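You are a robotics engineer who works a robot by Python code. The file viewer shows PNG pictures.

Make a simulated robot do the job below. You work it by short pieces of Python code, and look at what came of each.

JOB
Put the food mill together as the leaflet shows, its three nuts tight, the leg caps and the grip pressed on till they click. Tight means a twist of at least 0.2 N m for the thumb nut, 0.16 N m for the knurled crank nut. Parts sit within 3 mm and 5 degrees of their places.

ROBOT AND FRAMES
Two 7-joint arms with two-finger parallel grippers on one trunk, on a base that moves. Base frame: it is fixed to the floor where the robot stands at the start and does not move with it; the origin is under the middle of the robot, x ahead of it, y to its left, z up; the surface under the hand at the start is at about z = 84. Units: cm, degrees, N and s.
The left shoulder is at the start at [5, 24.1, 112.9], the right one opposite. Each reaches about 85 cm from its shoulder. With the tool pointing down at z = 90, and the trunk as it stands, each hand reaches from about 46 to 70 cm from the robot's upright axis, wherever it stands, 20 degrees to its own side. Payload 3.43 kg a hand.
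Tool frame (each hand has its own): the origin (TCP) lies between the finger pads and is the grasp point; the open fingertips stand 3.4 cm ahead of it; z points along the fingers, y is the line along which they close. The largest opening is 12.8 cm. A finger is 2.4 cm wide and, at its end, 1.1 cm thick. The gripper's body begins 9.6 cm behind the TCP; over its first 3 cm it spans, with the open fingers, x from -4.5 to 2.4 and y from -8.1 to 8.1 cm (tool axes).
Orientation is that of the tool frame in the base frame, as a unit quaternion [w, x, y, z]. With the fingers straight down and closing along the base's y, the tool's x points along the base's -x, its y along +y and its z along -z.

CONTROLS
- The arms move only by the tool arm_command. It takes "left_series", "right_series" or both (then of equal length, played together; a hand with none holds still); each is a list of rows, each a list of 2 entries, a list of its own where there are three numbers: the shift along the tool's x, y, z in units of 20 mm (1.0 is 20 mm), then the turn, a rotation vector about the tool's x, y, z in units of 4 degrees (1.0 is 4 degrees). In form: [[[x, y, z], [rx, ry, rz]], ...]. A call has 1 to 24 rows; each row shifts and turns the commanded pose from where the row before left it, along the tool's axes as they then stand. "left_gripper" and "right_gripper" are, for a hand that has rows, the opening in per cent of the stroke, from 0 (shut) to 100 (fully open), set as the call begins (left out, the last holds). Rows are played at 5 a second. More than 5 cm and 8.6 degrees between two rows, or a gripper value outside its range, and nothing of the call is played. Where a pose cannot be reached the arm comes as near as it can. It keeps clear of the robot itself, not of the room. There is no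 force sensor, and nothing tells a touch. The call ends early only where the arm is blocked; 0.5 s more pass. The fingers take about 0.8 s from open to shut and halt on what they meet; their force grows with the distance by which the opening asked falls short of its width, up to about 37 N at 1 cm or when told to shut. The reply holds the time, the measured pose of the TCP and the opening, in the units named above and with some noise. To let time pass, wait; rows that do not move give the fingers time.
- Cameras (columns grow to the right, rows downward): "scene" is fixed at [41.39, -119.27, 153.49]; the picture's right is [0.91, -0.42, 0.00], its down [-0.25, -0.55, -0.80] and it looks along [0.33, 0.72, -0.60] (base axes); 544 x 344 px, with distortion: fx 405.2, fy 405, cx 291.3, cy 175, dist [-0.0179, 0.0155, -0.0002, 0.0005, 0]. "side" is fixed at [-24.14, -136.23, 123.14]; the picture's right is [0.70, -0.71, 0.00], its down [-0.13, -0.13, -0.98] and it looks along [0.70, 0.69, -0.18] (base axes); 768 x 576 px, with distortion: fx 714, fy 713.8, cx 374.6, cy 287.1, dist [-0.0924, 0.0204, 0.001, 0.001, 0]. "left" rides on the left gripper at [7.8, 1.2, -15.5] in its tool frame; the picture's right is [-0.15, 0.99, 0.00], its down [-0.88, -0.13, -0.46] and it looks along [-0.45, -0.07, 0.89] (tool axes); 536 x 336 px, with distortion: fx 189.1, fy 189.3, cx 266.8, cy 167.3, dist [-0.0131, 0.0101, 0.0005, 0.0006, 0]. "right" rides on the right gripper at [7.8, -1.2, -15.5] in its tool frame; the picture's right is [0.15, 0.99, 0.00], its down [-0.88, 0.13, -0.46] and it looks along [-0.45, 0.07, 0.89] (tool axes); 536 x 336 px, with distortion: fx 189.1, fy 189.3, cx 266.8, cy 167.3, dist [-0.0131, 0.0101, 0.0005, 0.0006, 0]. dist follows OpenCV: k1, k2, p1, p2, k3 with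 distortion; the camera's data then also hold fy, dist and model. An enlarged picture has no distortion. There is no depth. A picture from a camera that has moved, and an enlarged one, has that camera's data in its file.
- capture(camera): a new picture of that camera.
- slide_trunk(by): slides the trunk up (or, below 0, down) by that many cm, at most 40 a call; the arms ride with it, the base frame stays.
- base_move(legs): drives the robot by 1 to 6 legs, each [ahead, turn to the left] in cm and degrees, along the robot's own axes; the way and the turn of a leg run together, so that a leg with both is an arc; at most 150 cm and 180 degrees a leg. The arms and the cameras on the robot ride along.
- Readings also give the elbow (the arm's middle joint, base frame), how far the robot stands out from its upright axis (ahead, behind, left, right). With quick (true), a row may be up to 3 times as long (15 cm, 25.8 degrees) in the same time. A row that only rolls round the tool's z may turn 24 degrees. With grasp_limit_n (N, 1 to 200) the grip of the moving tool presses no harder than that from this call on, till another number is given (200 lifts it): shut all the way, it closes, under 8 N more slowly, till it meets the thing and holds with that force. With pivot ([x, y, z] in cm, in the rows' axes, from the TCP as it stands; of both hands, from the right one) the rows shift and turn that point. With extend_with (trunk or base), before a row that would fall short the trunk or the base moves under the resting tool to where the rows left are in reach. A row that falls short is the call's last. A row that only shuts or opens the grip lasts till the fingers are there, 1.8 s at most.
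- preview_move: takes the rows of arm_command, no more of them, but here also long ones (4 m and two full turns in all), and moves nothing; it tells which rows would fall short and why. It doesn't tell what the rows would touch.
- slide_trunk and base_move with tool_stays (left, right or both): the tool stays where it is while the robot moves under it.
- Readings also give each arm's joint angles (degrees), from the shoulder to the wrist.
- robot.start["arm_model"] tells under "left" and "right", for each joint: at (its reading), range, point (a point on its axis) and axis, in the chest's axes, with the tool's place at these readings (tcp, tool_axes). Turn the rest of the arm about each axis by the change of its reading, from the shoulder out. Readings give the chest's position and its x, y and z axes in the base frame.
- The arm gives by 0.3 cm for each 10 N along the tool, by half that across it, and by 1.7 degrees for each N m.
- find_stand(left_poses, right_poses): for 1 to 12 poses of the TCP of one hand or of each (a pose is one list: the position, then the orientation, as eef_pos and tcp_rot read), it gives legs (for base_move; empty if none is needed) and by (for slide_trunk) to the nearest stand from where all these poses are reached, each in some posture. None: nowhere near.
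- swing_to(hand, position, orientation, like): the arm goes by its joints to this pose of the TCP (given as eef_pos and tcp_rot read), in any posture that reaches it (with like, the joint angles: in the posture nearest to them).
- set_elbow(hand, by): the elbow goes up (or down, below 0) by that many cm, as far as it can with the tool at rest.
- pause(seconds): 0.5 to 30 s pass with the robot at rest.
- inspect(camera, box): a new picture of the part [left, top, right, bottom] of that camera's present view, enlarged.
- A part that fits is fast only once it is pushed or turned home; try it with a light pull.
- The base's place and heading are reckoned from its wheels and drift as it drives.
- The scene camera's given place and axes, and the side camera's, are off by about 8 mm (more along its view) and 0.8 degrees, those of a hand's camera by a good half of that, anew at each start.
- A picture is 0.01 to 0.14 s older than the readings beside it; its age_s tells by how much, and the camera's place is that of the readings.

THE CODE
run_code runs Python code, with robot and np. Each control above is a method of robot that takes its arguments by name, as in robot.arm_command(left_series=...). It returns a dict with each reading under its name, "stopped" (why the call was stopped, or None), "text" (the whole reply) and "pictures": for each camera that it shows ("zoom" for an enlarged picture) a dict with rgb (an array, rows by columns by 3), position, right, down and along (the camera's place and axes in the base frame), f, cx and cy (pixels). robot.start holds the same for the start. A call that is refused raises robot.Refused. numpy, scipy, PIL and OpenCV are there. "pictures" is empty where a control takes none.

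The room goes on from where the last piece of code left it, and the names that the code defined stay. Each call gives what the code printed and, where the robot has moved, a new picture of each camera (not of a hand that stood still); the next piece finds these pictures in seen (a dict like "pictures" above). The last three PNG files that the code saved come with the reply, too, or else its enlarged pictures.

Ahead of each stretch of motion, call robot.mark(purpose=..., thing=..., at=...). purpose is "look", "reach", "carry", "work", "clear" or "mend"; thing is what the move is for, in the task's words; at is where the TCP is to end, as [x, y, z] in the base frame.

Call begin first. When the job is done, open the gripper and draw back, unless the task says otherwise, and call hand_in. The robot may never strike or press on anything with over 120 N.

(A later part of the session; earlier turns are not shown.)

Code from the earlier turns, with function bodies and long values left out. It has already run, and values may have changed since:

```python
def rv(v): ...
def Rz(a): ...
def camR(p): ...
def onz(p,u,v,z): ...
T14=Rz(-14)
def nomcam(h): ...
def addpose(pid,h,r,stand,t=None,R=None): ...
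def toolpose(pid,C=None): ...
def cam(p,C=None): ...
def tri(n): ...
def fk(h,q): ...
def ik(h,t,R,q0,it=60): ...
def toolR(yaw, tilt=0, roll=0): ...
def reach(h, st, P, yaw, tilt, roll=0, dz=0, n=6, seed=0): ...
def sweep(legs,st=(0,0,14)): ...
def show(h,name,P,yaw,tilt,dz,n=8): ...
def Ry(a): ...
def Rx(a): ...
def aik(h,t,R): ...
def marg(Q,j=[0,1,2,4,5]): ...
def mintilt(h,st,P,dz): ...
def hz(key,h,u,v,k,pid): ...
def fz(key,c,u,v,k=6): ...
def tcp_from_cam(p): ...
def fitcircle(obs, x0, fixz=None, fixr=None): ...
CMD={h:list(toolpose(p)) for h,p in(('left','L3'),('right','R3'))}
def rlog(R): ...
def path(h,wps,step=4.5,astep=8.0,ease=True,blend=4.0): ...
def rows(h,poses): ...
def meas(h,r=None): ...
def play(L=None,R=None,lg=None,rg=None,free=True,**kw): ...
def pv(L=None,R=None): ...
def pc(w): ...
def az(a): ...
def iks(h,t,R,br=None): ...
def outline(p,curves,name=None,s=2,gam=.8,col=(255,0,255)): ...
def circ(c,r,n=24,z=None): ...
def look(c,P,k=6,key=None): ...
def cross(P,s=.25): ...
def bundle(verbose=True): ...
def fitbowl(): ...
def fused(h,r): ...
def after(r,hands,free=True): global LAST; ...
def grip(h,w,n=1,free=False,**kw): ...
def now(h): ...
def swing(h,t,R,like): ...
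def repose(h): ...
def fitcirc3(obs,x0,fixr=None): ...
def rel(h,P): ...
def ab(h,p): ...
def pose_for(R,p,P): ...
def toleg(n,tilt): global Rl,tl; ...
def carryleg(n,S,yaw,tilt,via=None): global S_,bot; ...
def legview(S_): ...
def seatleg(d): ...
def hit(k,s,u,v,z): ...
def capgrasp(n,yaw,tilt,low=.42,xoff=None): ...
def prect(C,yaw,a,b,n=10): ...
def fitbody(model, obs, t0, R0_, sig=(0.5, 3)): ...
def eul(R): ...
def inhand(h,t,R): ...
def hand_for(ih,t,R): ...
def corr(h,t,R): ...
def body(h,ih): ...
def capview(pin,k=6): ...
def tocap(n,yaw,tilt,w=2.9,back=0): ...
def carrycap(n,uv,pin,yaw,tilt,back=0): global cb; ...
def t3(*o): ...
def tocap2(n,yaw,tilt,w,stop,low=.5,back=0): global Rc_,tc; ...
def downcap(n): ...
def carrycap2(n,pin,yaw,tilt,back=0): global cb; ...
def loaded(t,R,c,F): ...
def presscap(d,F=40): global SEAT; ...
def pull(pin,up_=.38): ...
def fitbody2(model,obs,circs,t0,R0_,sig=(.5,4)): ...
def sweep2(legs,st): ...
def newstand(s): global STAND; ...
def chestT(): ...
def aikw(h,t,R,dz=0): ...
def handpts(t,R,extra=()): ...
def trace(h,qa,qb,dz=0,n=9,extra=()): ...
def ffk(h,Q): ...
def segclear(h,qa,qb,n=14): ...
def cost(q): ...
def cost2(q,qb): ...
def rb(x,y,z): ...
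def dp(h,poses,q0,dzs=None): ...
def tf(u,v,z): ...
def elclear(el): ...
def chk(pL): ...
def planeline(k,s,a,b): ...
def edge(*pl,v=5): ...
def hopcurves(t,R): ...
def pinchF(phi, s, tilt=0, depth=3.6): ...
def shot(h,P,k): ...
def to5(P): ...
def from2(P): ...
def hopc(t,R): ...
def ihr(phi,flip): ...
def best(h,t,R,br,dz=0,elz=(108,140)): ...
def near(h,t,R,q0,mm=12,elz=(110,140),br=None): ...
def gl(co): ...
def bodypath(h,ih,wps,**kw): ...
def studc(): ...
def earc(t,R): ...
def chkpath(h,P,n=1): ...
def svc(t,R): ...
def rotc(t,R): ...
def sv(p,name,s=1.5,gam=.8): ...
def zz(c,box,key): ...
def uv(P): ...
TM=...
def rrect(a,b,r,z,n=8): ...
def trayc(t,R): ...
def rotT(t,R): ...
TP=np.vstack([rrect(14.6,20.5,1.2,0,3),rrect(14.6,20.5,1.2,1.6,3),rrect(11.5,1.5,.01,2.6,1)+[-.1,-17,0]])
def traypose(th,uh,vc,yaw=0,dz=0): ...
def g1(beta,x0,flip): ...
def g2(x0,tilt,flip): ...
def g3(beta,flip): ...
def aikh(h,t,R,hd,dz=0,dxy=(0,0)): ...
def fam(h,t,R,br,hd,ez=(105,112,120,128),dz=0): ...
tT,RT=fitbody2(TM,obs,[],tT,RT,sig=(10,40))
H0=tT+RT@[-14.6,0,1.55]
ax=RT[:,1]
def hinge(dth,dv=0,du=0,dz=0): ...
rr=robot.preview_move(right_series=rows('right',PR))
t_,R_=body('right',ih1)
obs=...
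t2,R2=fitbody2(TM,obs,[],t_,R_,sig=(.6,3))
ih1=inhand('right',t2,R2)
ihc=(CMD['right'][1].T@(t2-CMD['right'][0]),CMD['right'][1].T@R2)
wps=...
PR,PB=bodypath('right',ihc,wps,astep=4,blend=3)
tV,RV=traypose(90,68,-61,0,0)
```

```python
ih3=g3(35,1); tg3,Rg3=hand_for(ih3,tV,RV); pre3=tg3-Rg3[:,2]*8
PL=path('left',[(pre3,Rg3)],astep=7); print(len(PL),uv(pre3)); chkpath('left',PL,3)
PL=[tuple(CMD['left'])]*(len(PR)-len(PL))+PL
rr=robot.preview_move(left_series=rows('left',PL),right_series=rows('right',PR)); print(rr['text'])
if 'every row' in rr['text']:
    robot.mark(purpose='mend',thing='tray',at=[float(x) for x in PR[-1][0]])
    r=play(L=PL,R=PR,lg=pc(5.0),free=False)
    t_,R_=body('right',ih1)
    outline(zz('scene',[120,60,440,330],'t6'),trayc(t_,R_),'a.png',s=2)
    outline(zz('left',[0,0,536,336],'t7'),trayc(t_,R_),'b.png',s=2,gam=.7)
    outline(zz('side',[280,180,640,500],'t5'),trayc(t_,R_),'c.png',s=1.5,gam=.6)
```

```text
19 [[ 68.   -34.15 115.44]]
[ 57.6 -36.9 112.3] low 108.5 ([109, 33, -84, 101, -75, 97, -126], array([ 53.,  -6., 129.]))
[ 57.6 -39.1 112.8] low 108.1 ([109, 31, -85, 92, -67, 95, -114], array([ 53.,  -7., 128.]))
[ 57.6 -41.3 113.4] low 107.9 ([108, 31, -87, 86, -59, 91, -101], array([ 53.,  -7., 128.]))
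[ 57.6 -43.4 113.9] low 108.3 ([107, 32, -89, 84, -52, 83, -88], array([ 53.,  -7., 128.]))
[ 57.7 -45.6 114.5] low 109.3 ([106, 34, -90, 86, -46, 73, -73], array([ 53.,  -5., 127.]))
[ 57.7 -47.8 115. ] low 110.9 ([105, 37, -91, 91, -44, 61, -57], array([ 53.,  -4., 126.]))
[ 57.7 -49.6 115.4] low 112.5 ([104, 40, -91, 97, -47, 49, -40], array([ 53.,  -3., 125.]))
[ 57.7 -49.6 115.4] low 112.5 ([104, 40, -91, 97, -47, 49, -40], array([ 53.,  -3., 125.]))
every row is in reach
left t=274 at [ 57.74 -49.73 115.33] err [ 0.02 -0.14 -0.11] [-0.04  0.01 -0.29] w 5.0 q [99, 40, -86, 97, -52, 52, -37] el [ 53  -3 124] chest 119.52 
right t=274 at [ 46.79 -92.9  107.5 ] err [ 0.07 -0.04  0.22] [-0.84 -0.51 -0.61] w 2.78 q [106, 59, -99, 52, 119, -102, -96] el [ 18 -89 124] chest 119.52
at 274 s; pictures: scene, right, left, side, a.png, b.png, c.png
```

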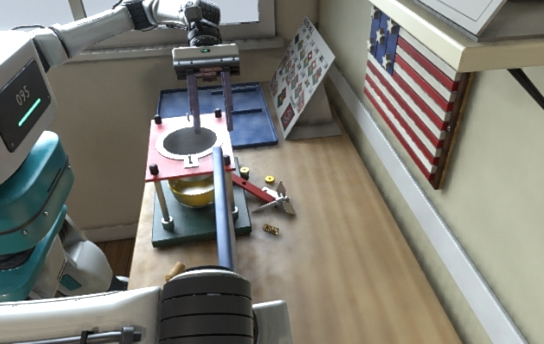

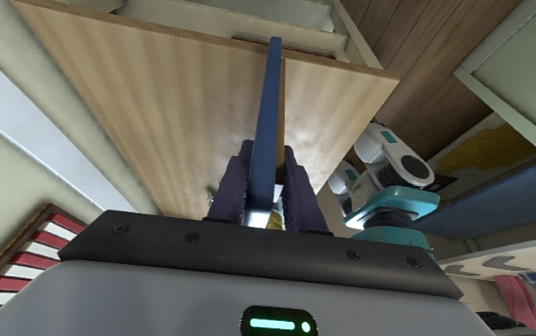

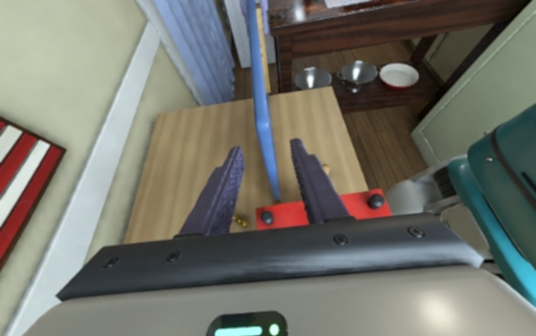

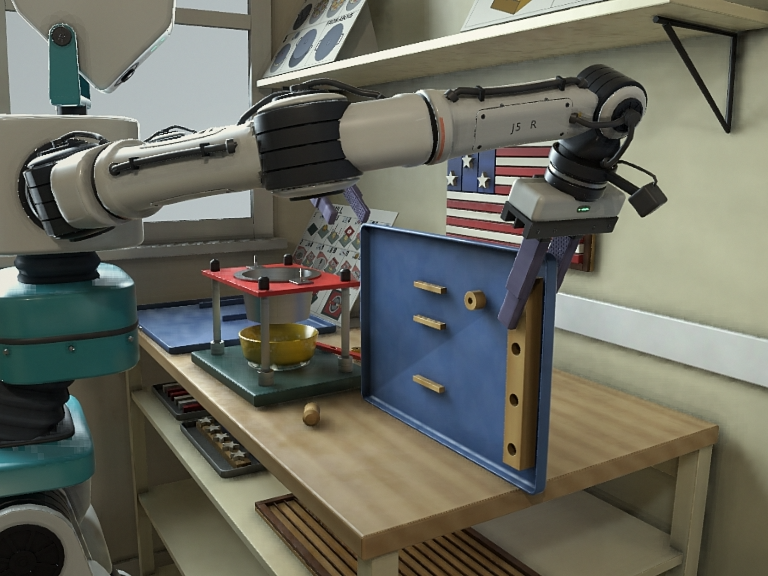

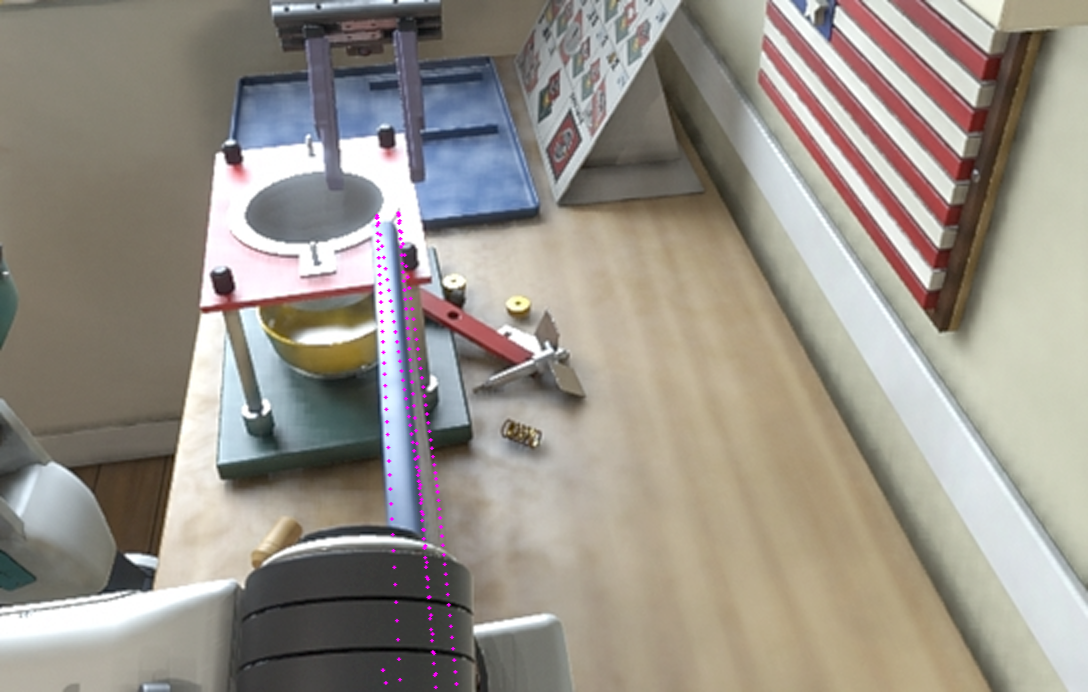

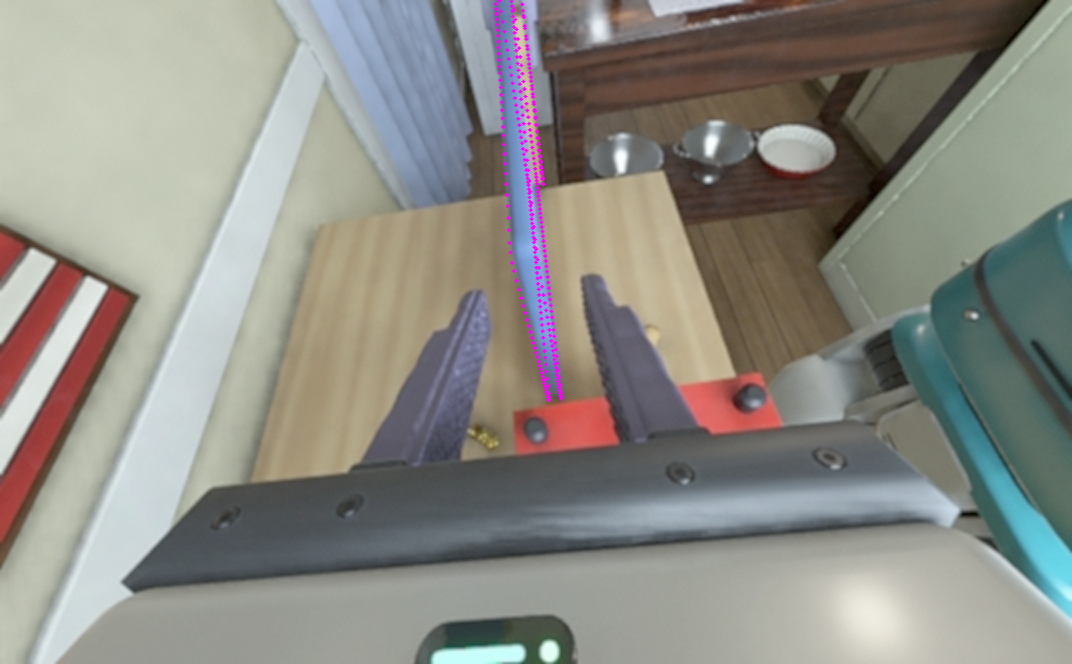

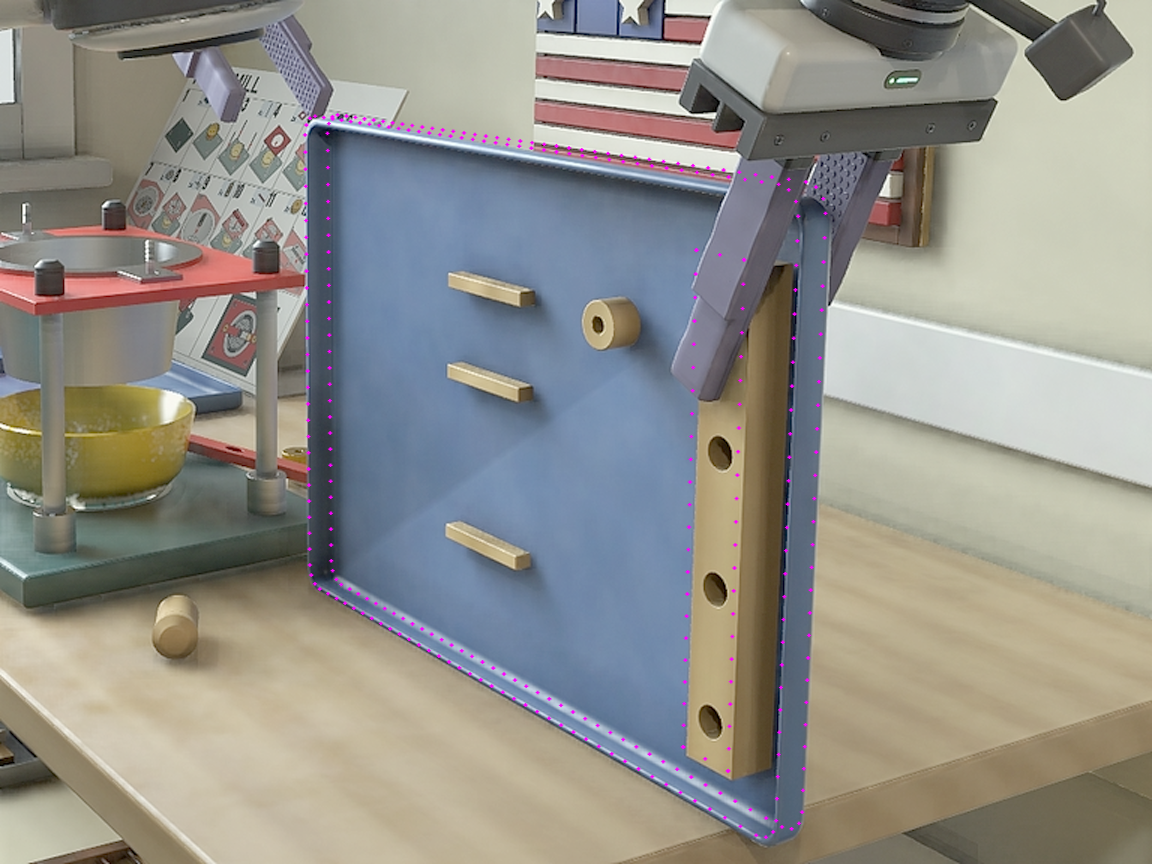

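```python
TM.update(h=[6.9,-7.55,1.8],rk1=[-11.6,-18.5,2.6],rk2=[-11.6,-15.5,2.6],b3a=[6.9,6.0,1.15],b3b=[6.9,-.5,1.15])
t_,R_=body('right',ih1)
obs=[('t5',1.5,{'h':(597,324),'rk1':(733,779),'rk2':(688,757),'b1a':(446,527),'b2a':(447,368),'b3a':(448,276),'b3b':(519,297),'b1b':(515,562),'NLr':(311,126),'FLr':(312,581)}),('t6',2,{'NL':(396,224)}),('t7',2,{'NL':(513,256),'NLr':(533,256)})]
tV,RV=fitbody2(TM,obs,[],t_,R_,sig=(.6,3)); print(uv(tV),np.degrees(rlog(T14.T@RV@(Ry(270)).T)),uv(t_),'low',(TP@RV.T+tV)[:,2].min())
tg3,Rg3=hand_for(ih3,tV,RV); tg3=tg3+Rg3[:,2]*.8
robot.mark(purpose='mend',thing='tray',at=[float(x) for x in tg3])
r=play(L=path('left',[corr('left',tg3,Rg3)],step=2.2))
if not r['stopped']: r=grip('left',0,grasp_limit_n=200)
ihL=inhand('left',tV,RV)
outline(zz('left',[100,0,436,210],'t7'),[],'b.png',s=2,gam=.7)
outline(zz('side',[280,180,640,500],'t5'),trayc(tV,RV),'c.png',s=1.5,gam=.6)
```

```text
fit res 5.2
[[ 69.24 -61.34  98.56]] [-0.29 -0.75 -0.46] [[ 69.23 -61.12  98.76]] low 83.84155701639675
left t=276 at [ 56.25 -57.02 109.96] err [-0.07 -0.21 -0.14] [ 0.23  0.23 -0.14] w 5.0 q [95, 28, -90, 92, -58, 43, -34] el [ 55  -9 122] chest 119.52 
left t=277 at [ 56.26 -57.01 110.05] err [-0.04 -0.12  0.01] [0.05 0.02 0.02] w 1.75 q [95, 28, -90, 93, -59, 43, -34] el [ 55  -9 122] chest 119.52
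at 277 s; pictures: scene, left, side, b.png, c.png
```

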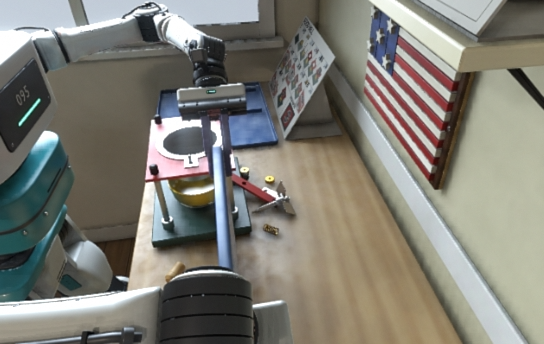

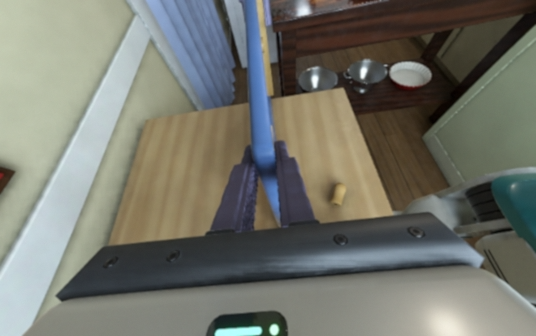

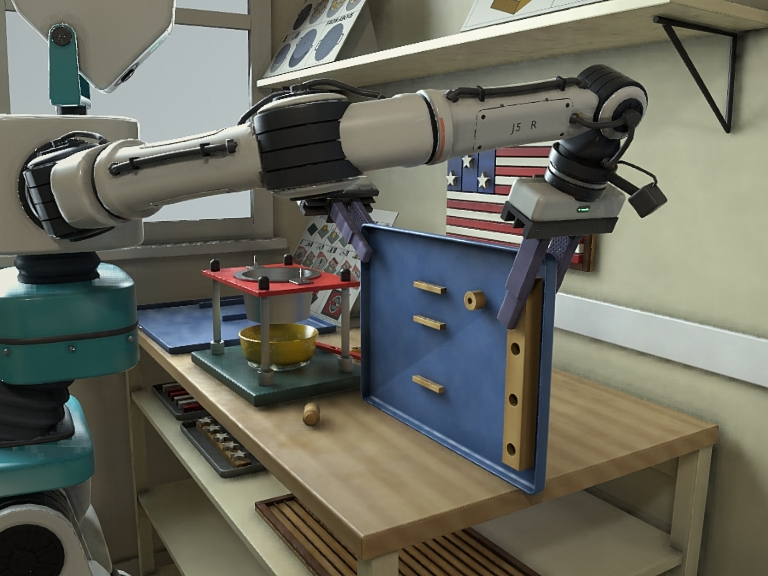

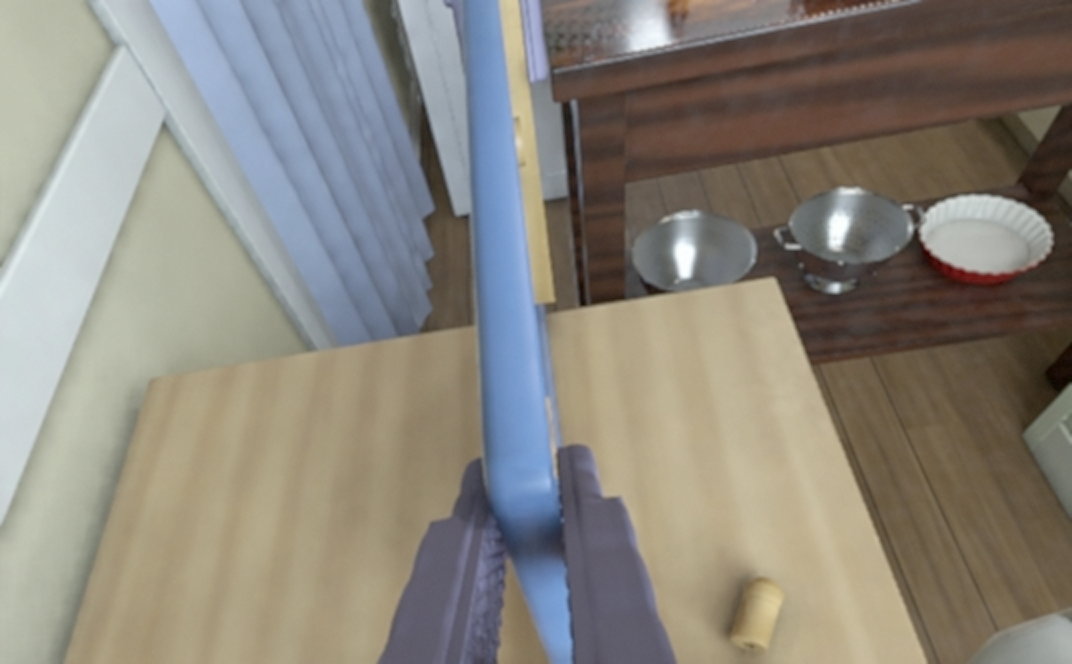

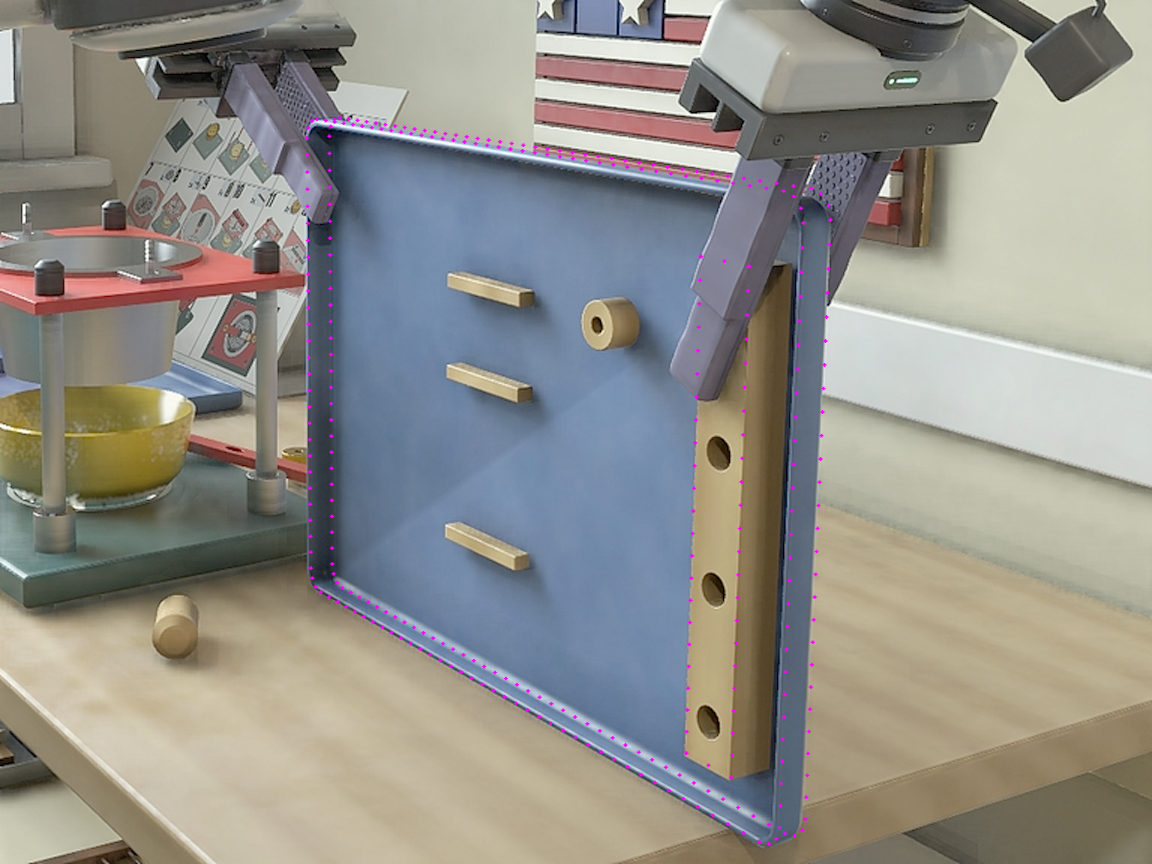

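```python
TAB=83.9
t0_,R0_=CMD['right']
Rdn=rv(np.radians(-22)*RV[:,2])@R0_
if Rdn[2,2]>R0_[2,2]: Rdn=rv(np.radians(22)*RV[:,2])@R0_
out=tf(68,-87,107.5); print(uv(t0_),Rdn[:,2])
def variant(x0,tilt,flip,uh_end):
    ih=g2(x0,tilt,flip); tg,Rg=hand_for(ih,tV,RV); pre=tg-Rg[:,2]*5
    Rm=Rdn@rv(.3*rlog(Rdn.T@Rg)); Rm2=Rdn@rv(.7*rlog(Rdn.T@Rg))
    W=[(out,Rdn),(tf(59,-86,106),Rm),(tf(58,-82,pre[2]+3),Rm2),(pre,Rg),(tg,Rg)]
    lay=[hand_for(ih,*traypose(th,68.4+(uh_end-68.4)*(th-90)/90,-61.3)) for th in range(100,181,10)]
    return ih,W,lay
for v_ in[(1,0,0,62.5),(3,8,0,63.5),(0,12,1,67)]:
    ih,W,lay=variant(*v_); P=W+lay
    print(v_,'low',[handpts(t,R)[:,2].min().round() for t,R in P[3:6]],np.degrees(np.linalg.norm(rlog(Rdn.T@W[-1][1]))).round())
    print(robot.preview_move(right_series=rows('right',P))['text'])
    for t,R in P[2::2]: print('   ',uv(t)[0].round(),fam('right',t,R,-1,-17.3,(102,110,118)))
```

```text
[[ 67.81 -78.8  107.29]] [ 0.01  0.06 -1.  ]
(1, 0, 0, 62.5) low [np.float64(89.0), np.float64(89.0), np.float64(92.0)] 119.0
right hand would fall short: row 5, 6, 7, 8, 9, 10, 11, 12, 13, 14 (row 5: joint 2, 3 at its end (1 is at the shoulder); short by 4.0 cm and 0.0 degrees; another posture of the arm reaches the last pose; with extend_with the robot looks for a place from which the rows are in reach)
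    [ 58. -82. 103.] 
    [ 65. -79. 100.] z102 m30 [-36, 47, 24, 114, -130, -3, -179] | z110 m15 [-50, 66, 22, 114, -87, -24, 151]
    [ 70. -79. 100.] z102 m47 [-19, 53, 23, 115, 51, -34, 6] | z110 m33 [-32, 68, 24, 115, 39, -22, 32]
    [ 73. -79.  98.] z102 m49 [11, 53, 7, 104, 52, -65, 5] | z110 m66 [13, 72, -10, 104, 60, -48, 18] | z118 m62 [71, 85, -80, 104, 64, -34, 29]
    [ 76. -79.  95.] z102 m24 [37, 40, -3, 84, 42, -90, -4] | z110 m44 [50, 62, -41, 84, 66, -71, 9] | z118 m54 [87, 69, -93, 84, 82, -55, 15]
    [ 78. -79.  90.] z110 m25 [62, 42, -41, 53, 56, -90, -4] | z118 m42 [85, 49, -93, 53, 91, -72, 1]
(3, 8, 0, 63.5) low [np.float64(88.0), np.float64(88.0), np.float64(92.0)] 123.0
right hand would fall short: row 4, 5, 6, 7, 8, 9, 10, 11, 12, 13, 14 (row 4: joint 2, 3 at its end (1 is at the shoulder); short by 0.5 cm and 3.0 degrees; another posture of the arm reaches the last pose; with extend_with the robot looks for a place from which the rows are in reach)
    [ 58. -82. 103.] 
    [ 65. -79. 101.] z102 m31 [-35, 47, 21, 112, -131, -14, -179] | z110 m19 [-46, 66, 16, 112, -97, -33, 159] | z118 m0 [-67, 82, 24, 112, -86, -50, 159]
    [ 70. -79. 101.] z102 m45 [-20, 52, 22, 114, 48, -23, 8] | z110 m29 [-37, 71, 22, 114, 0, -13, 72]
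    [ 75. -79. 100.] z102 m59 [8, 52, 8, 105, 51, -55, 5] | z110 m74 [8, 72, -8, 105, 55, -39, 21] | z118 m61 [59, 85, -71, 105, 52, -26, 39]
    [ 78. -79.  96.] z102 m35 [34, 44, -6, 86, 46, -79, -2] | z110 m52 [47, 62, -38, 86, 64, -62, 10] | z118 m55 [84, 70, -92, 86, 78, -46, 17]
    [ 80. -79.  91.] z102 m19 [54, 19, 14, 56, 8, -96, -25] | z110 m34 [62, 45, -45, 56, 61, -80, -2] | z118 m46 [88, 50, -100, 56, 95, -62, 3]
(0, 12, 1, 67) low [np.float64(89.0), np.float64(90.0), np.float64(93.0)] 130.0
right hand would fall short: row 13, 14 (row 13: joint 7 at its end (1 is at the shoulder); short by 0.5 cm and 2.0 degrees; another posture of the arm reaches the last pose; with extend_with the robot looks for a place from which the rows are in reach)
    [ 58. -82. 100.] 
    [ 65. -79.  98.] z102 m33 [-32, 51, 10, 104, -126, -29, -4] | z110 m32 [-34, 70, -5, 104, -101, -47, -17] | z118 m-9 [97, 81, -156, 104, -79, -75, -17]
    [ 70. -79.  98.] z102 m41 [-25, 54, 16, 110, 29, -9, -153] | z110 m32 [-33, 70, 12, 110, -51, -14, -61] | z118 m10 [-56, 86, 23, 110, -64, -28, -36]
    [ 74. -79.  97.] z102 m65 [0, 55, 7, 105, 50, -43, -173] | z110 m66 [1, 74, -9, 105, 46, -28, -149] | z118 m47 [79, 86, -100, 105, 26, -18, -115]
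    [ 78. -79.  94.] z102 m44 [28, 47, -6, 89, 48, -70, -180] | z110 m62 [42, 66, -40, 89, 63, -53, -166] | z118 m58 [78, 72, -88, 89, 72, -40, -159]
    [ 80. -79.  90.] z102 m20 [50, 16, 20, 62, 5, -94, 153] | z110 m40 [60, 49, -48, 62, 64, -74, -179] | z118 m47 [87, 54, -100, 62, 92, -56, -175]
at 277 s; pictures: scene, side
```

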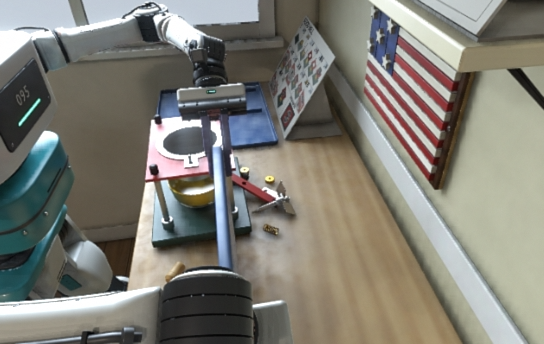

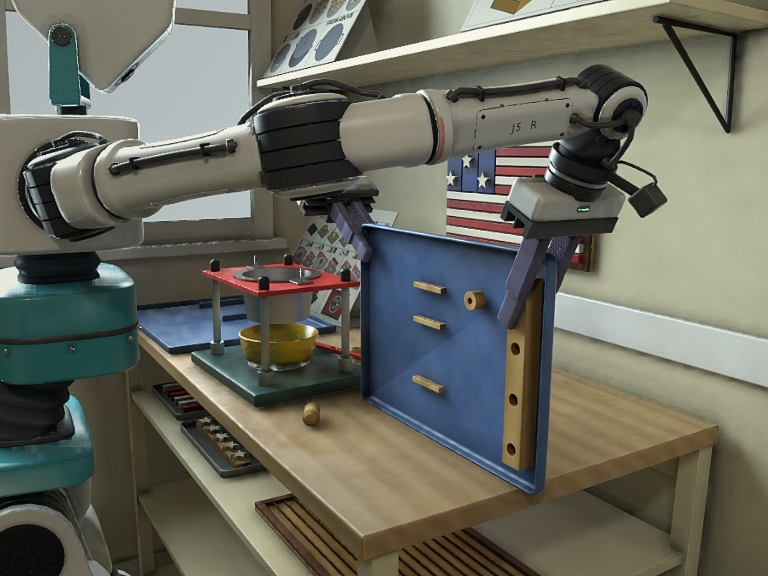

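```python
def g4(tilt,flip,yaw=0):
    R=toolR(yaw,tilt)@(Rz(180) if flip else np.eye(3)); c=np.array([6.9,-7.55,1.3]); t=c-R[:,2]*(3.4-(1.3-.6-1.2*abs(np.sin(np.radians(tilt))))/np.cos(np.radians(tilt))); return (-R.T@t,R.T)
def variant(ih,uh_end):
    tg,Rg=hand_for(ih,tV,RV); pre=tg-Rg[:,2]*4.5
    Rm=Rdn@rv(.25*rlog(Rdn.T@Rg)); Rm2=Rdn@rv(.65*rlog(Rdn.T@Rg))
    W=[(out,Rdn),(tf(59,-85,107),Rm),(tf(58,-75,pre[2]+1),Rm2),(pre,Rg),(tg,Rg)]
    lay=[hand_for(ih,*traypose(th,68.4+(uh_end-68.4)*(th-90)/90,-61.3)) for th in range(100,181,10)]
    return ih,W,lay
for a_ in[(0,0,0,62),(8,0,0,63),(8,0,25,63),(8,0,-25,63),(8,1,0,63)]:
    ih,W,lay=variant(g4(*a_[:3]),a_[3]); P=W+lay
    print(a_,np.degrees(np.linalg.norm(rlog(Rdn.T@W[-1][1]))).round())
    print(robot.preview_move(right_series=rows('right',P))['text'][:150])
    for t,R in P[3:5]+P[5::2]: print('   ',uv(t)[0].round(),fam('right',t,R,-1,-17.3,(102,110,118)))
```

```text
(0, 0, 0, 62) 119.0
right hand would fall short: row 7, 9, 10, 11, 12, 13, 14 (row 7: joint 5 at its end (1 is at the shoulder); short by 2.6 cm and 9.0 degrees; no clear
    [ 61. -69. 105.] z102 m20 [-45, 43, 25, 141, -22, -18, 68] | z110 m7 [-59, 60, 28, 141, -51, -30, 107]
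    [ 65. -69. 105.] z102 m32 [-33, 51, 16, 135, -24, -24, 73] | z110 m22 [-44, 69, 17, 135, -45, -35, 105]
    [ 68. -69. 106.] z102 m46 [-19, 55, 14, 134, 14, -37, 44] | z110 m37 [-29, 72, 14, 134, -5, -35, 76]
    [ 74. -69. 105.] z102 m49 [17, 53, -5, 121, 38, -65, 27] | z110 m60 [26, 70, -23, 121, 39, -54, 43] | z118 m57 [83, 81, -89, 121, 37, -43, 61]
    [ 79. -69. 101.] z102 m26 [40, 37, -13, 98, 38, -89, 12] | z110 m43 [55, 57, -44, 98, 55, -72, 28] | z118 m56 [82, 64, -81, 98, 64, -59, 37]
    [ 83. -69.  95.] z102 m12 [54, 11, 6, 68, 7, -102, -12] | z110 m28 [65, 38, -46, 68, 56, -86, 13] | z118 m44 [85, 45, -85, 68, 79, -71, 20]
    [ 84. -69.  88.] far
(8, 0, 0, 63) 123.0
right hand would fall short: row 8, 9, 10, 11, 12, 13, 14 (row 8: joint 3, 5 at its end (1 is at the shoulder); short by 3.0 cm and 10.0 degrees; anot
    [ 61. -69. 104.] z102 m20 [-45, 43, 18, 135, -77, -19, 119] | z110 m12 [-54, 61, 16, 135, -78, -37, 127] | z118 m-5 [-72, 78, 25, 135, -75, -55, 133]
    [ 65. -69. 105.] z102 m32 [-33, 51, 10, 131, -63, -23, 108] | z110 m28 [-38, 68, 5, 131, -68, -40, 122] | z118 m27 [-39, 86, -3, 131, -66, -57, 132]
    [ 68. -69. 105.] z102 m43 [-23, 53, 11, 132, -10, -27, 62] | z110 m37 [-29, 71, 7, 132, -32, -34, 96] | z118 m28 [-38, 84, 9, 132, -41, -42, 115]
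    [ 74. -69. 104.] z102 m63 [9, 57, -5, 123, 30, -52, 34] | z110 m71 [19, 73, -24, 123, 24, -44, 56] | z118 m64 [69, 82, -80, 123, 17, -39, 75]
    [ 79. -69. 101.] z102 m40 [35, 45, -17, 103, 40, -75, 19] | z110 m54 [52, 62, -47, 103, 50, -61, 35] | z118 m56 [86, 67, -91, 103, 55, -48, 47]
    [ 83. -69.  95.] z102 m18 [52, -4, 27, 76, -12, -97, -28] | z110 m37 [61, 44, -49, 76, 56, -77, 18] | z118 m54 [87, 50, -91, 76, 77, -60, 26]
    [ 84. -69.  88.] z110 m27 [68, 20, -33, 34, 38, -88, -3] | z118 m33 [89, 26, -114, 34, 110, -68, 2]
(8, 0, 25, 63) 110.0
right hand would fall short: row 8, 9, 10, 11, 12, 13, 14 (row 8: joint 3, 5 at its end (1 is at the shoulder); short by 3.2 cm and 10.0 degrees; anot
    [ 61. -69. 104.] z102 m21 [-44, 39, 23, 134, -88, -9, 105] | z110 m8 [-58, 60, 22, 134, -83, -32, 110]
    [ 65. -69. 105.] z102 m30 [-35, 51, 14, 129, -66, -18, 88] | z110 m23 [-43, 69, 11, 129, -72, -35, 103] | z118 m-5 [-71, 86, 30, 129, -70, -52, 112]
    [ 68. -69. 105.] z102 m41 [-25, 54, 14, 130, 0, -22, 30] | z110 m31 [-34, 71, 14, 130, -32, -27, 73] | z118 m8 [-57, 84, 29, 130, -44, -36, 94]
    [ 74. -69. 104.] z102 m63 [8, 54, 0, 121, 38, -51, 0] | z110 m73 [12, 71, -14, 121, 33, -41, 20] | z118 m62 [73, 84, -84, 121, 22, -33, 46]
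    [ 79. -69. 101.] z102 m39 [34, 43, -13, 101, 44, -76, -11] | z110 m54 [48, 60, -40, 101, 54, -61, 3] | z118 m66 [78, 68, -80, 101, 61, -48, 13]
    [ 83. -69.  95.] z102 m20 [48, 22, -5, 74, 27, -95, -29] | z110 m39 [63, 45, -50, 74, 61, -76, -10] | z118 m54 [88, 51, -93, 74, 83, -58, -4]
    [ 84. -69.  88.] z110 m25 [69, 11, 5, 27, 5, -90, -40] | z118 m26 [89, 23, -120, 27, 121, -69, -29]
(8, 0, -25, 63) 139.0
right hand would fall short: row 7, 8, 9, 10, 11, 12, 13, 14 (row 7: joint 5 at its end (1 is at the shoulder); short by 0.5 cm and 2.0 degrees; anoth
    [ 61. -68. 104.] z102 m22 [-43, 43, 14, 137, -66, -24, 130] | z110 m13 [-52, 66, 11, 137, -71, -46, 145] | z118 m-6 [-73, 83, 23, 137, -69, -64, 153]
    [ 65. -69. 105.] z102 m34 [-31, 50, 7, 133, -56, -29, 124] | z110 m33 [-33, 73, -2, 133, -62, -49, 143] | z118 m26 [77, 88, -121, 133, -60, -65, 154]
    [ 68. -69. 105.] z102 m45 [-20, 53, 7, 133, -12, -34, 88] | z110 m42 [-23, 71, 1, 133, -28, -40, 117] | z118 m-16 [131, 86, -163, 133, -38, -53, 144]
    [ 74. -69. 104.] z102 m57 [12, 55, -8, 124, 25, -57, 62] | z110 m64 [24, 72, -29, 124, 21, -50, 83] | z118 m67 [69, 80, -80, 124, 16, -46, 100]
    [ 79. -69. 101.] z102 m36 [36, 43, -19, 104, 35, -78, 46] | z110 m49 [53, 60, -48, 104, 45, -65, 62] | z118 m57 [85, 66, -89, 104, 51, -53, 75]
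    [ 83. -69.  95.] z102 m17 [52, -6, 27, 77, -17, -96, -3] | z110 m37 [65, 44, -55, 77, 55, -78, 47] | z118 m51 [86, 49, -90, 77, 72, -63, 54]
    [ 84. -69.  88.] z110 m26 [68, 18, -32, 34, 34, -89, 23] | z118 m34 [88, 24, -113, 34, 105, -69, 30]
(8, 1, 0, 63) 127.0
right hand would fall short: row 3, 4, 5, 6, 14 (row 3: joint 4 at its end (1 is at the shoulder); short by 2.8 cm and 13.0 degrees; another posture o
    [ 61. -69. 104.] z102 m20 [-45, 43, 18, 135, -77, -19, -61] | z110 m12 [-54, 61, 16, 135, -78, -37, -53] | z118 m-5 [-72, 78, 25, 135, -75, -55, -47]
    [ 65. -69. 105.] z102 m32 [-33, 51, 10, 131, -63, -23, -72] | z110 m28 [-38, 68, 5, 131, -68, -40, -58] | z118 m27 [-39, 86, -3, 131, -66, -57, -48]
    [ 68. -69. 105.] z102 m43 [-23, 53, 11, 132, -10, -27, -118] | z110 m37 [-29, 71, 7, 132, -32, -34, -84] | z118 m28 [-38, 84, 9, 132, -41, -42, -65]
    [ 74. -69. 104.] z102 m63 [9, 57, -5, 123, 30, -52, -146] | z110 m71 [19, 73, -24, 123, 24, -44, -124] | z118 m64 [69, 82, -80, 123, 17, -39, -105]
    [ 79. -69. 101.] z102 m40 [35, 45, -17, 103, 40, -75, -161] | z110 m54 [52, 62, -47, 103, 50, -61, -145] | z118 m56 [86, 67, -91, 103, 55, -48, -133]
    [ 83. -69.  95.] z102 m18 [52, -4, 27, 76, -12, -97, 152] | z110 m37 [61, 44, -49, 76, 56, -77, -162] | z118 m54 [87, 50, -91, 76, 77, -60, -154]
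    [ 84. -69.  88.] z110 m27 [68, 20, -33, 34, 38, -88, 177] | z118 m33 [89, 26, -114, 34, 110, -68, -178]
at 277 s; pictures: scene, side
```

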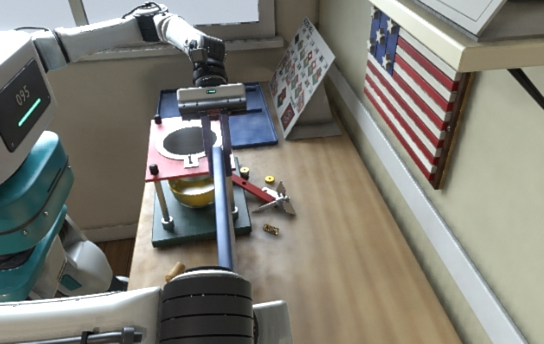

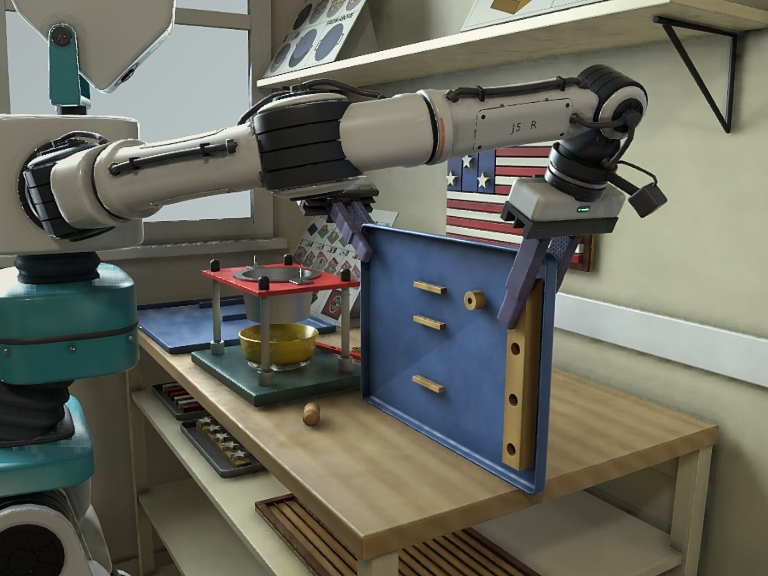

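```python
Ri=toolR(-14,42); ti=tf(59.5,-72,107)
Rm=Rdn@rv(.3*rlog(Rdn.T@Ri))
PR=path('right',[(out,Rdn,2.5),(tf(60.5,-86,108),Rm),(ti,Ri)],blend=2.5)
def fing(t,R,w): return np.array([[x,s_*y,z] for x in(-1.2,1.2) for s_ in(-1,1) for y in(w/2,w/2+1.5) for z in(3.4,0,-4,-9)]+[[x,y,z] for x in(-4.5,2.4) for y in(-8.1,0,8.1) for z in(-9.6,-14)])@R.T+t
for t,R in PR:
    X=(fing(t,R,4.4)-tV)@RV; d_=np.maximum(np.abs(X-[0,0,1.4])-[14.6,20.5,1.4],0); print(np.linalg.norm(d_,axis=1).min().round(1),end=' ')
print(); chkpath('right',PR,3)
rr=robot.preview_move(right_series=rows('right',PR)); print(len(PR),rr['text'])
if 'every row' in rr['text']:
    robot.mark(purpose='mend',thing='tray',at=[float(x) for x in ti])
    r=grip('right',4.4)
    r=play(R=PR)
    outline(zz('side',[280,180,640,500],'t5'),trayc(tV,RV),'c.png',s=1.5,gam=.6)
```

```text
0.5 0.5 1.7 3.6 3.6 3.6 3.6 3.1 2.2 1.6 1.8 2.1 2.5 2.9 3.3 3.6 
[ 46.4 -94.2 107.3] low 103.7 ([107, 58, -101, 50, 117, -103, -98], array([ 19., -88., 125.]))
[  43.3 -100.1  107.6] low 103.9 ([113, 63, -105, 58, 102, -99, -92], array([ 16., -89., 125.]))
[ 38.5 -97.6 107.9] low 103.5 ([127, 82, -113, 82, 104, -93, -65], array([  6., -89., 123.]))
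[ 38.8 -93.  107.6] low 103.1 ([7, 78, 21, 102, 91, -94, -34], array([  3., -89., 114.]))
[ 39.6 -88.2 107.3] low 103.2 ([3, 63, 32, 121, 77, -97, -4], array([  4., -86., 107.]))
[ 40.3 -84.3 107. ] low 103.7 ([-6, 64, 34, 135, 68, -89, 25], array([  1., -86., 107.]))
[ 40.3 -84.3 107. ] low 103.7 ([-6, 64, 34, 135, 68, -89, 25], array([  1., -86., 107.]))
16 every row is in reach
right t=278 at [ 46.66 -92.78 107.44] err [-0.07  0.08  0.16] [ 0.03 -0.1  -0.22] w 4.38 q [106, 59, -99, 51, 119, -103, -97] el [ 18 -88 124] chest 119.52 
right t=282 at [ 40.4  -84.33 107.15] err [ 0.08 -0.08  0.15] [0.01 0.2  0.  ] w 4.38 q [112, 102, -98, 135, 75, -67, 32] el [ -3 -87 118] chest 119.5
at 282 s; pictures: scene, right, side, c.png
```

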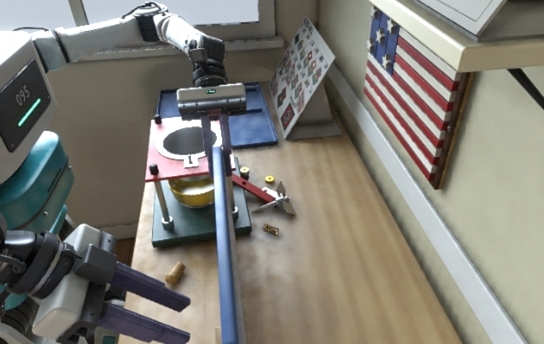

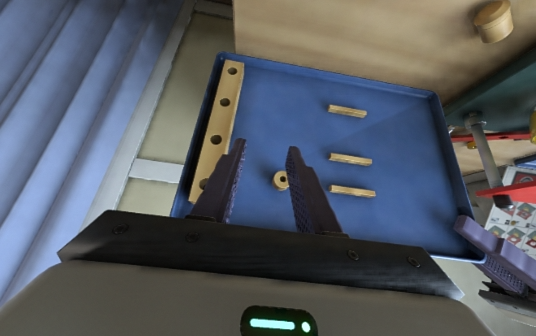

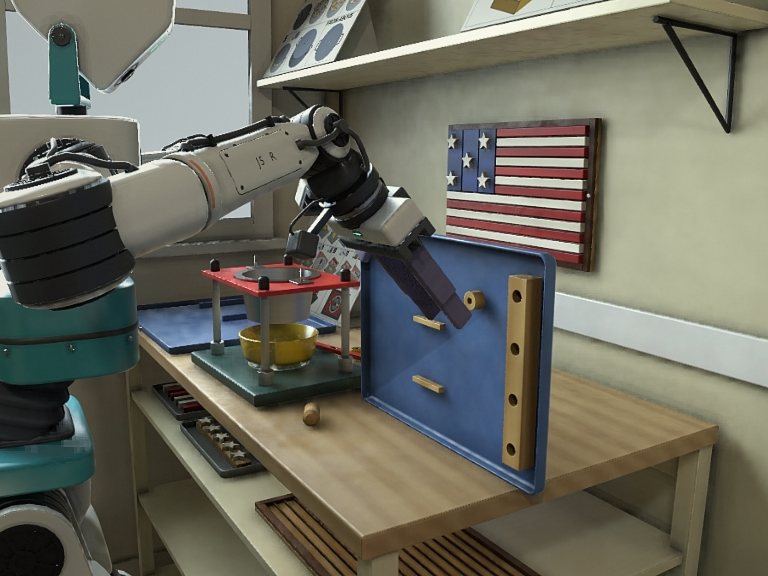

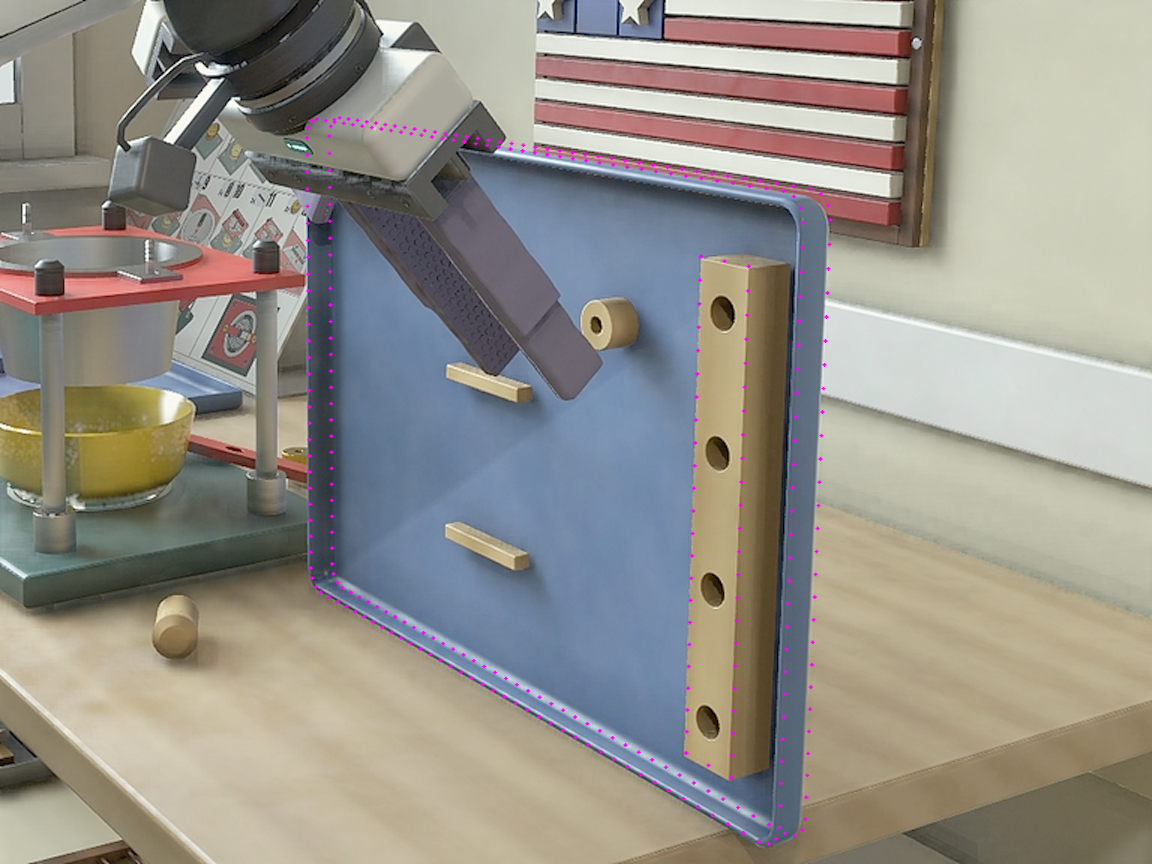

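```python
outline(look('right',tV+RV@[6.9,-7.55,1.8],2,'t8'),trayc(tV,RV)+[tV+circ([6.9,-7.55,0],1.25,16,1.8)@RV.T],'a.png',s=2,gam=.6)
E0=tV+RV@[-14.3,0,.3]
def lean(d,du=0,dz=0): Q_=rv(np.radians(d)*RV[:,1]); return E0+Q_@(tV-E0)+T14@[du,0,dz],Q_@RV
print(uv(lean(20)[0]),uv(lean(90,-4)[0]),(TP@lean(90)[1].T+lean(90)[0])[:,2].min())
ihLc=(CMD['left'][1].T@(tV-CMD['left'][0]),CMD['left'][1].T@RV)
PL=[hand_for(ihLc,*lean(d)) for d in(1,3,5.5,8,11,14,16.5,18.7,20)]
print(robot.preview_move(left_series=rows('left',PL))['text'],uv(handpts(*PL[-1])).round())
ih4=g4(8,0); tg,Rg=hand_for(ih4,*lean(20)); pre=tg-Rg[:,2]*4
P=[(pre,Rg),(tg,Rg)]+[hand_for(ih4,*lean(d,-4*(d-20)/70)) for d in range(27,91,7)]
print(robot.preview_move(right_series=rows('right',P))['text'],uv(pre),uv(P[-1][0]))
```

```text
[[ 74.12 -61.38  97.66]] [[ 79.43 -61.52  84.14]] 83.85364811611787
every row is in reach [[ 86. -31. 108.]
 [ 86. -28. 110.]
 [ 70. -31. 113.]
 [ 71. -28. 116.]
 [ 87. -35. 113.]
 [ 88. -32. 116.]
 [ 72. -35. 119.]
 [ 73. -32. 121.]
 [ 83. -44. 104.]
 [ 69. -44. 109.]
 [ 84. -45. 105.]
 [ 70. -45. 110.]
 [ 83. -35. 126.]]
every row is in reach [[ 68.38 -68.84 105.98]] [[ 85.81 -69.1   88.4 ]]
at 282 s; pictures: scene, side, a.png
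```

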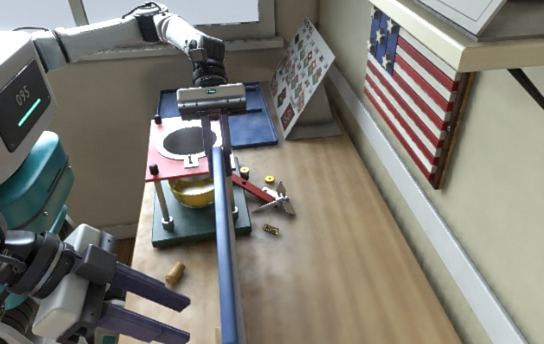

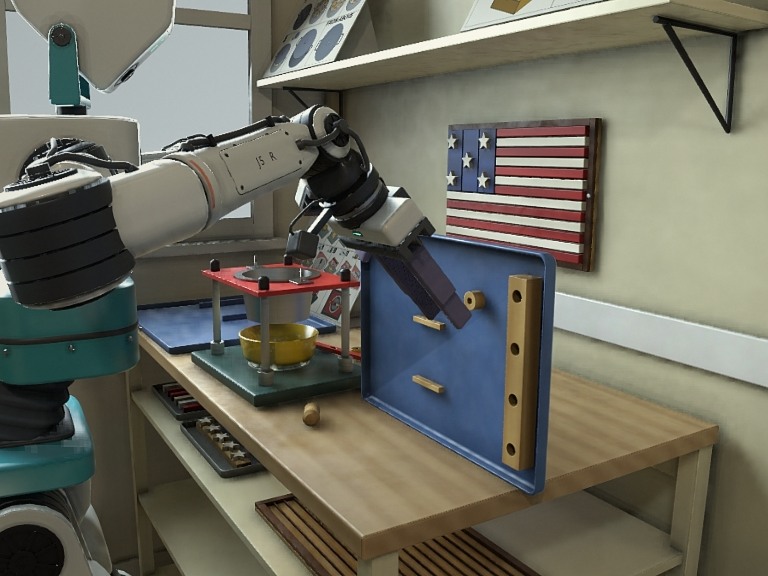

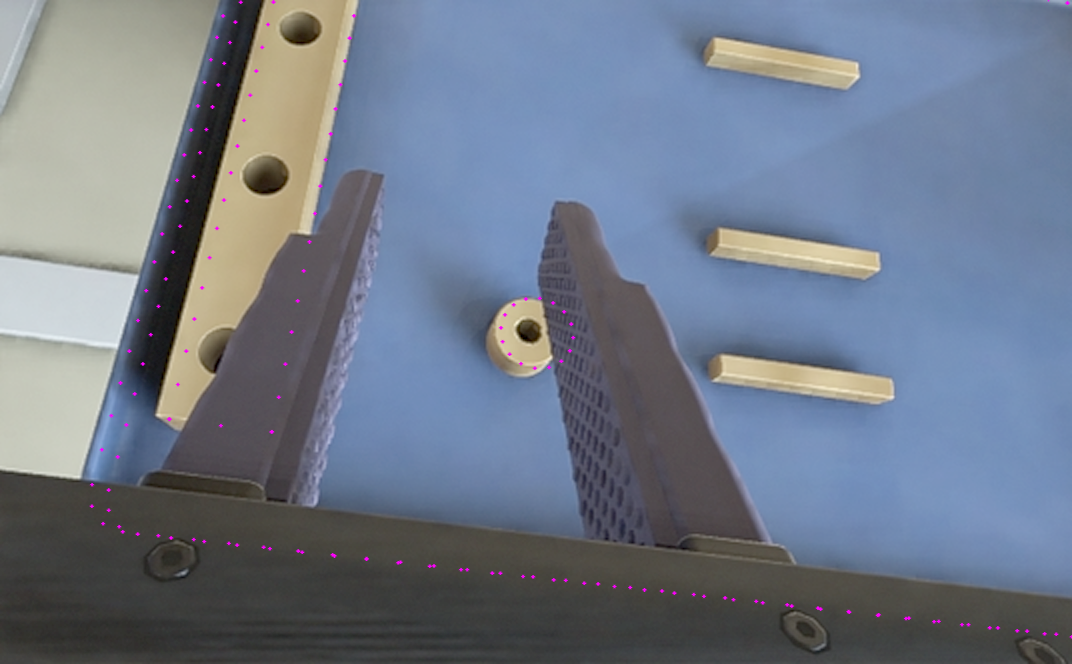

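```python
PR=path('right',[(pre,Rg)],astep=4.5,step=2)
n_=len(PR); print(n_,len(PL)); PR=[tuple(CMD['right'])]*max(0,len(PL)+1-n_)+PR
robot.mark(purpose='mend',thing='tray',at=[float(x) for x in pre])
r=play(L=PL,R=PR,free=False)
t_,R_=body('left',ihL); hp=t_+R_@[6.9,-7.55,1.8]
def holc(t,R): return [t+circ([6.9,-7.55,0],1.25,16,1.8)@R.T]
outline(look('right',hp,2.5,'t8'),trayc(t_,R_)+holc(t_,R_),'a.png',s=2,gam=.6)
outline(look('side',hp,2.5,'t9'),trayc(t_,R_)+holc(t_,R_),'b.png',s=1.5,gam=.6)
outline(look('scene',hp,3,'t10'),trayc(t_,R_)+holc(t_,R_),'c.png',s=2,gam=.6)
```

```text
10 9
left t=285 at [ 64.93 -59.13 108.93] err [ 0.01 -0.01  0.14] [-0.01  0.22 -0.05] w 1.75 q [89, 10, -82, 46, -43, 72, -48] el [ 54 -19 119] chest 119.89 
right t=285 at [ 49.63 -83.29 105.93] err [-0.06  0.05 -0.05] [0.06 0.14 0.12] w 4.38 q [106, 94, -127, 134, -15, -39, 98] el [  1 -88 119] chest 119.89
at 285 s; pictures: scene, right, left, side, a.png, b.png, c.png
```

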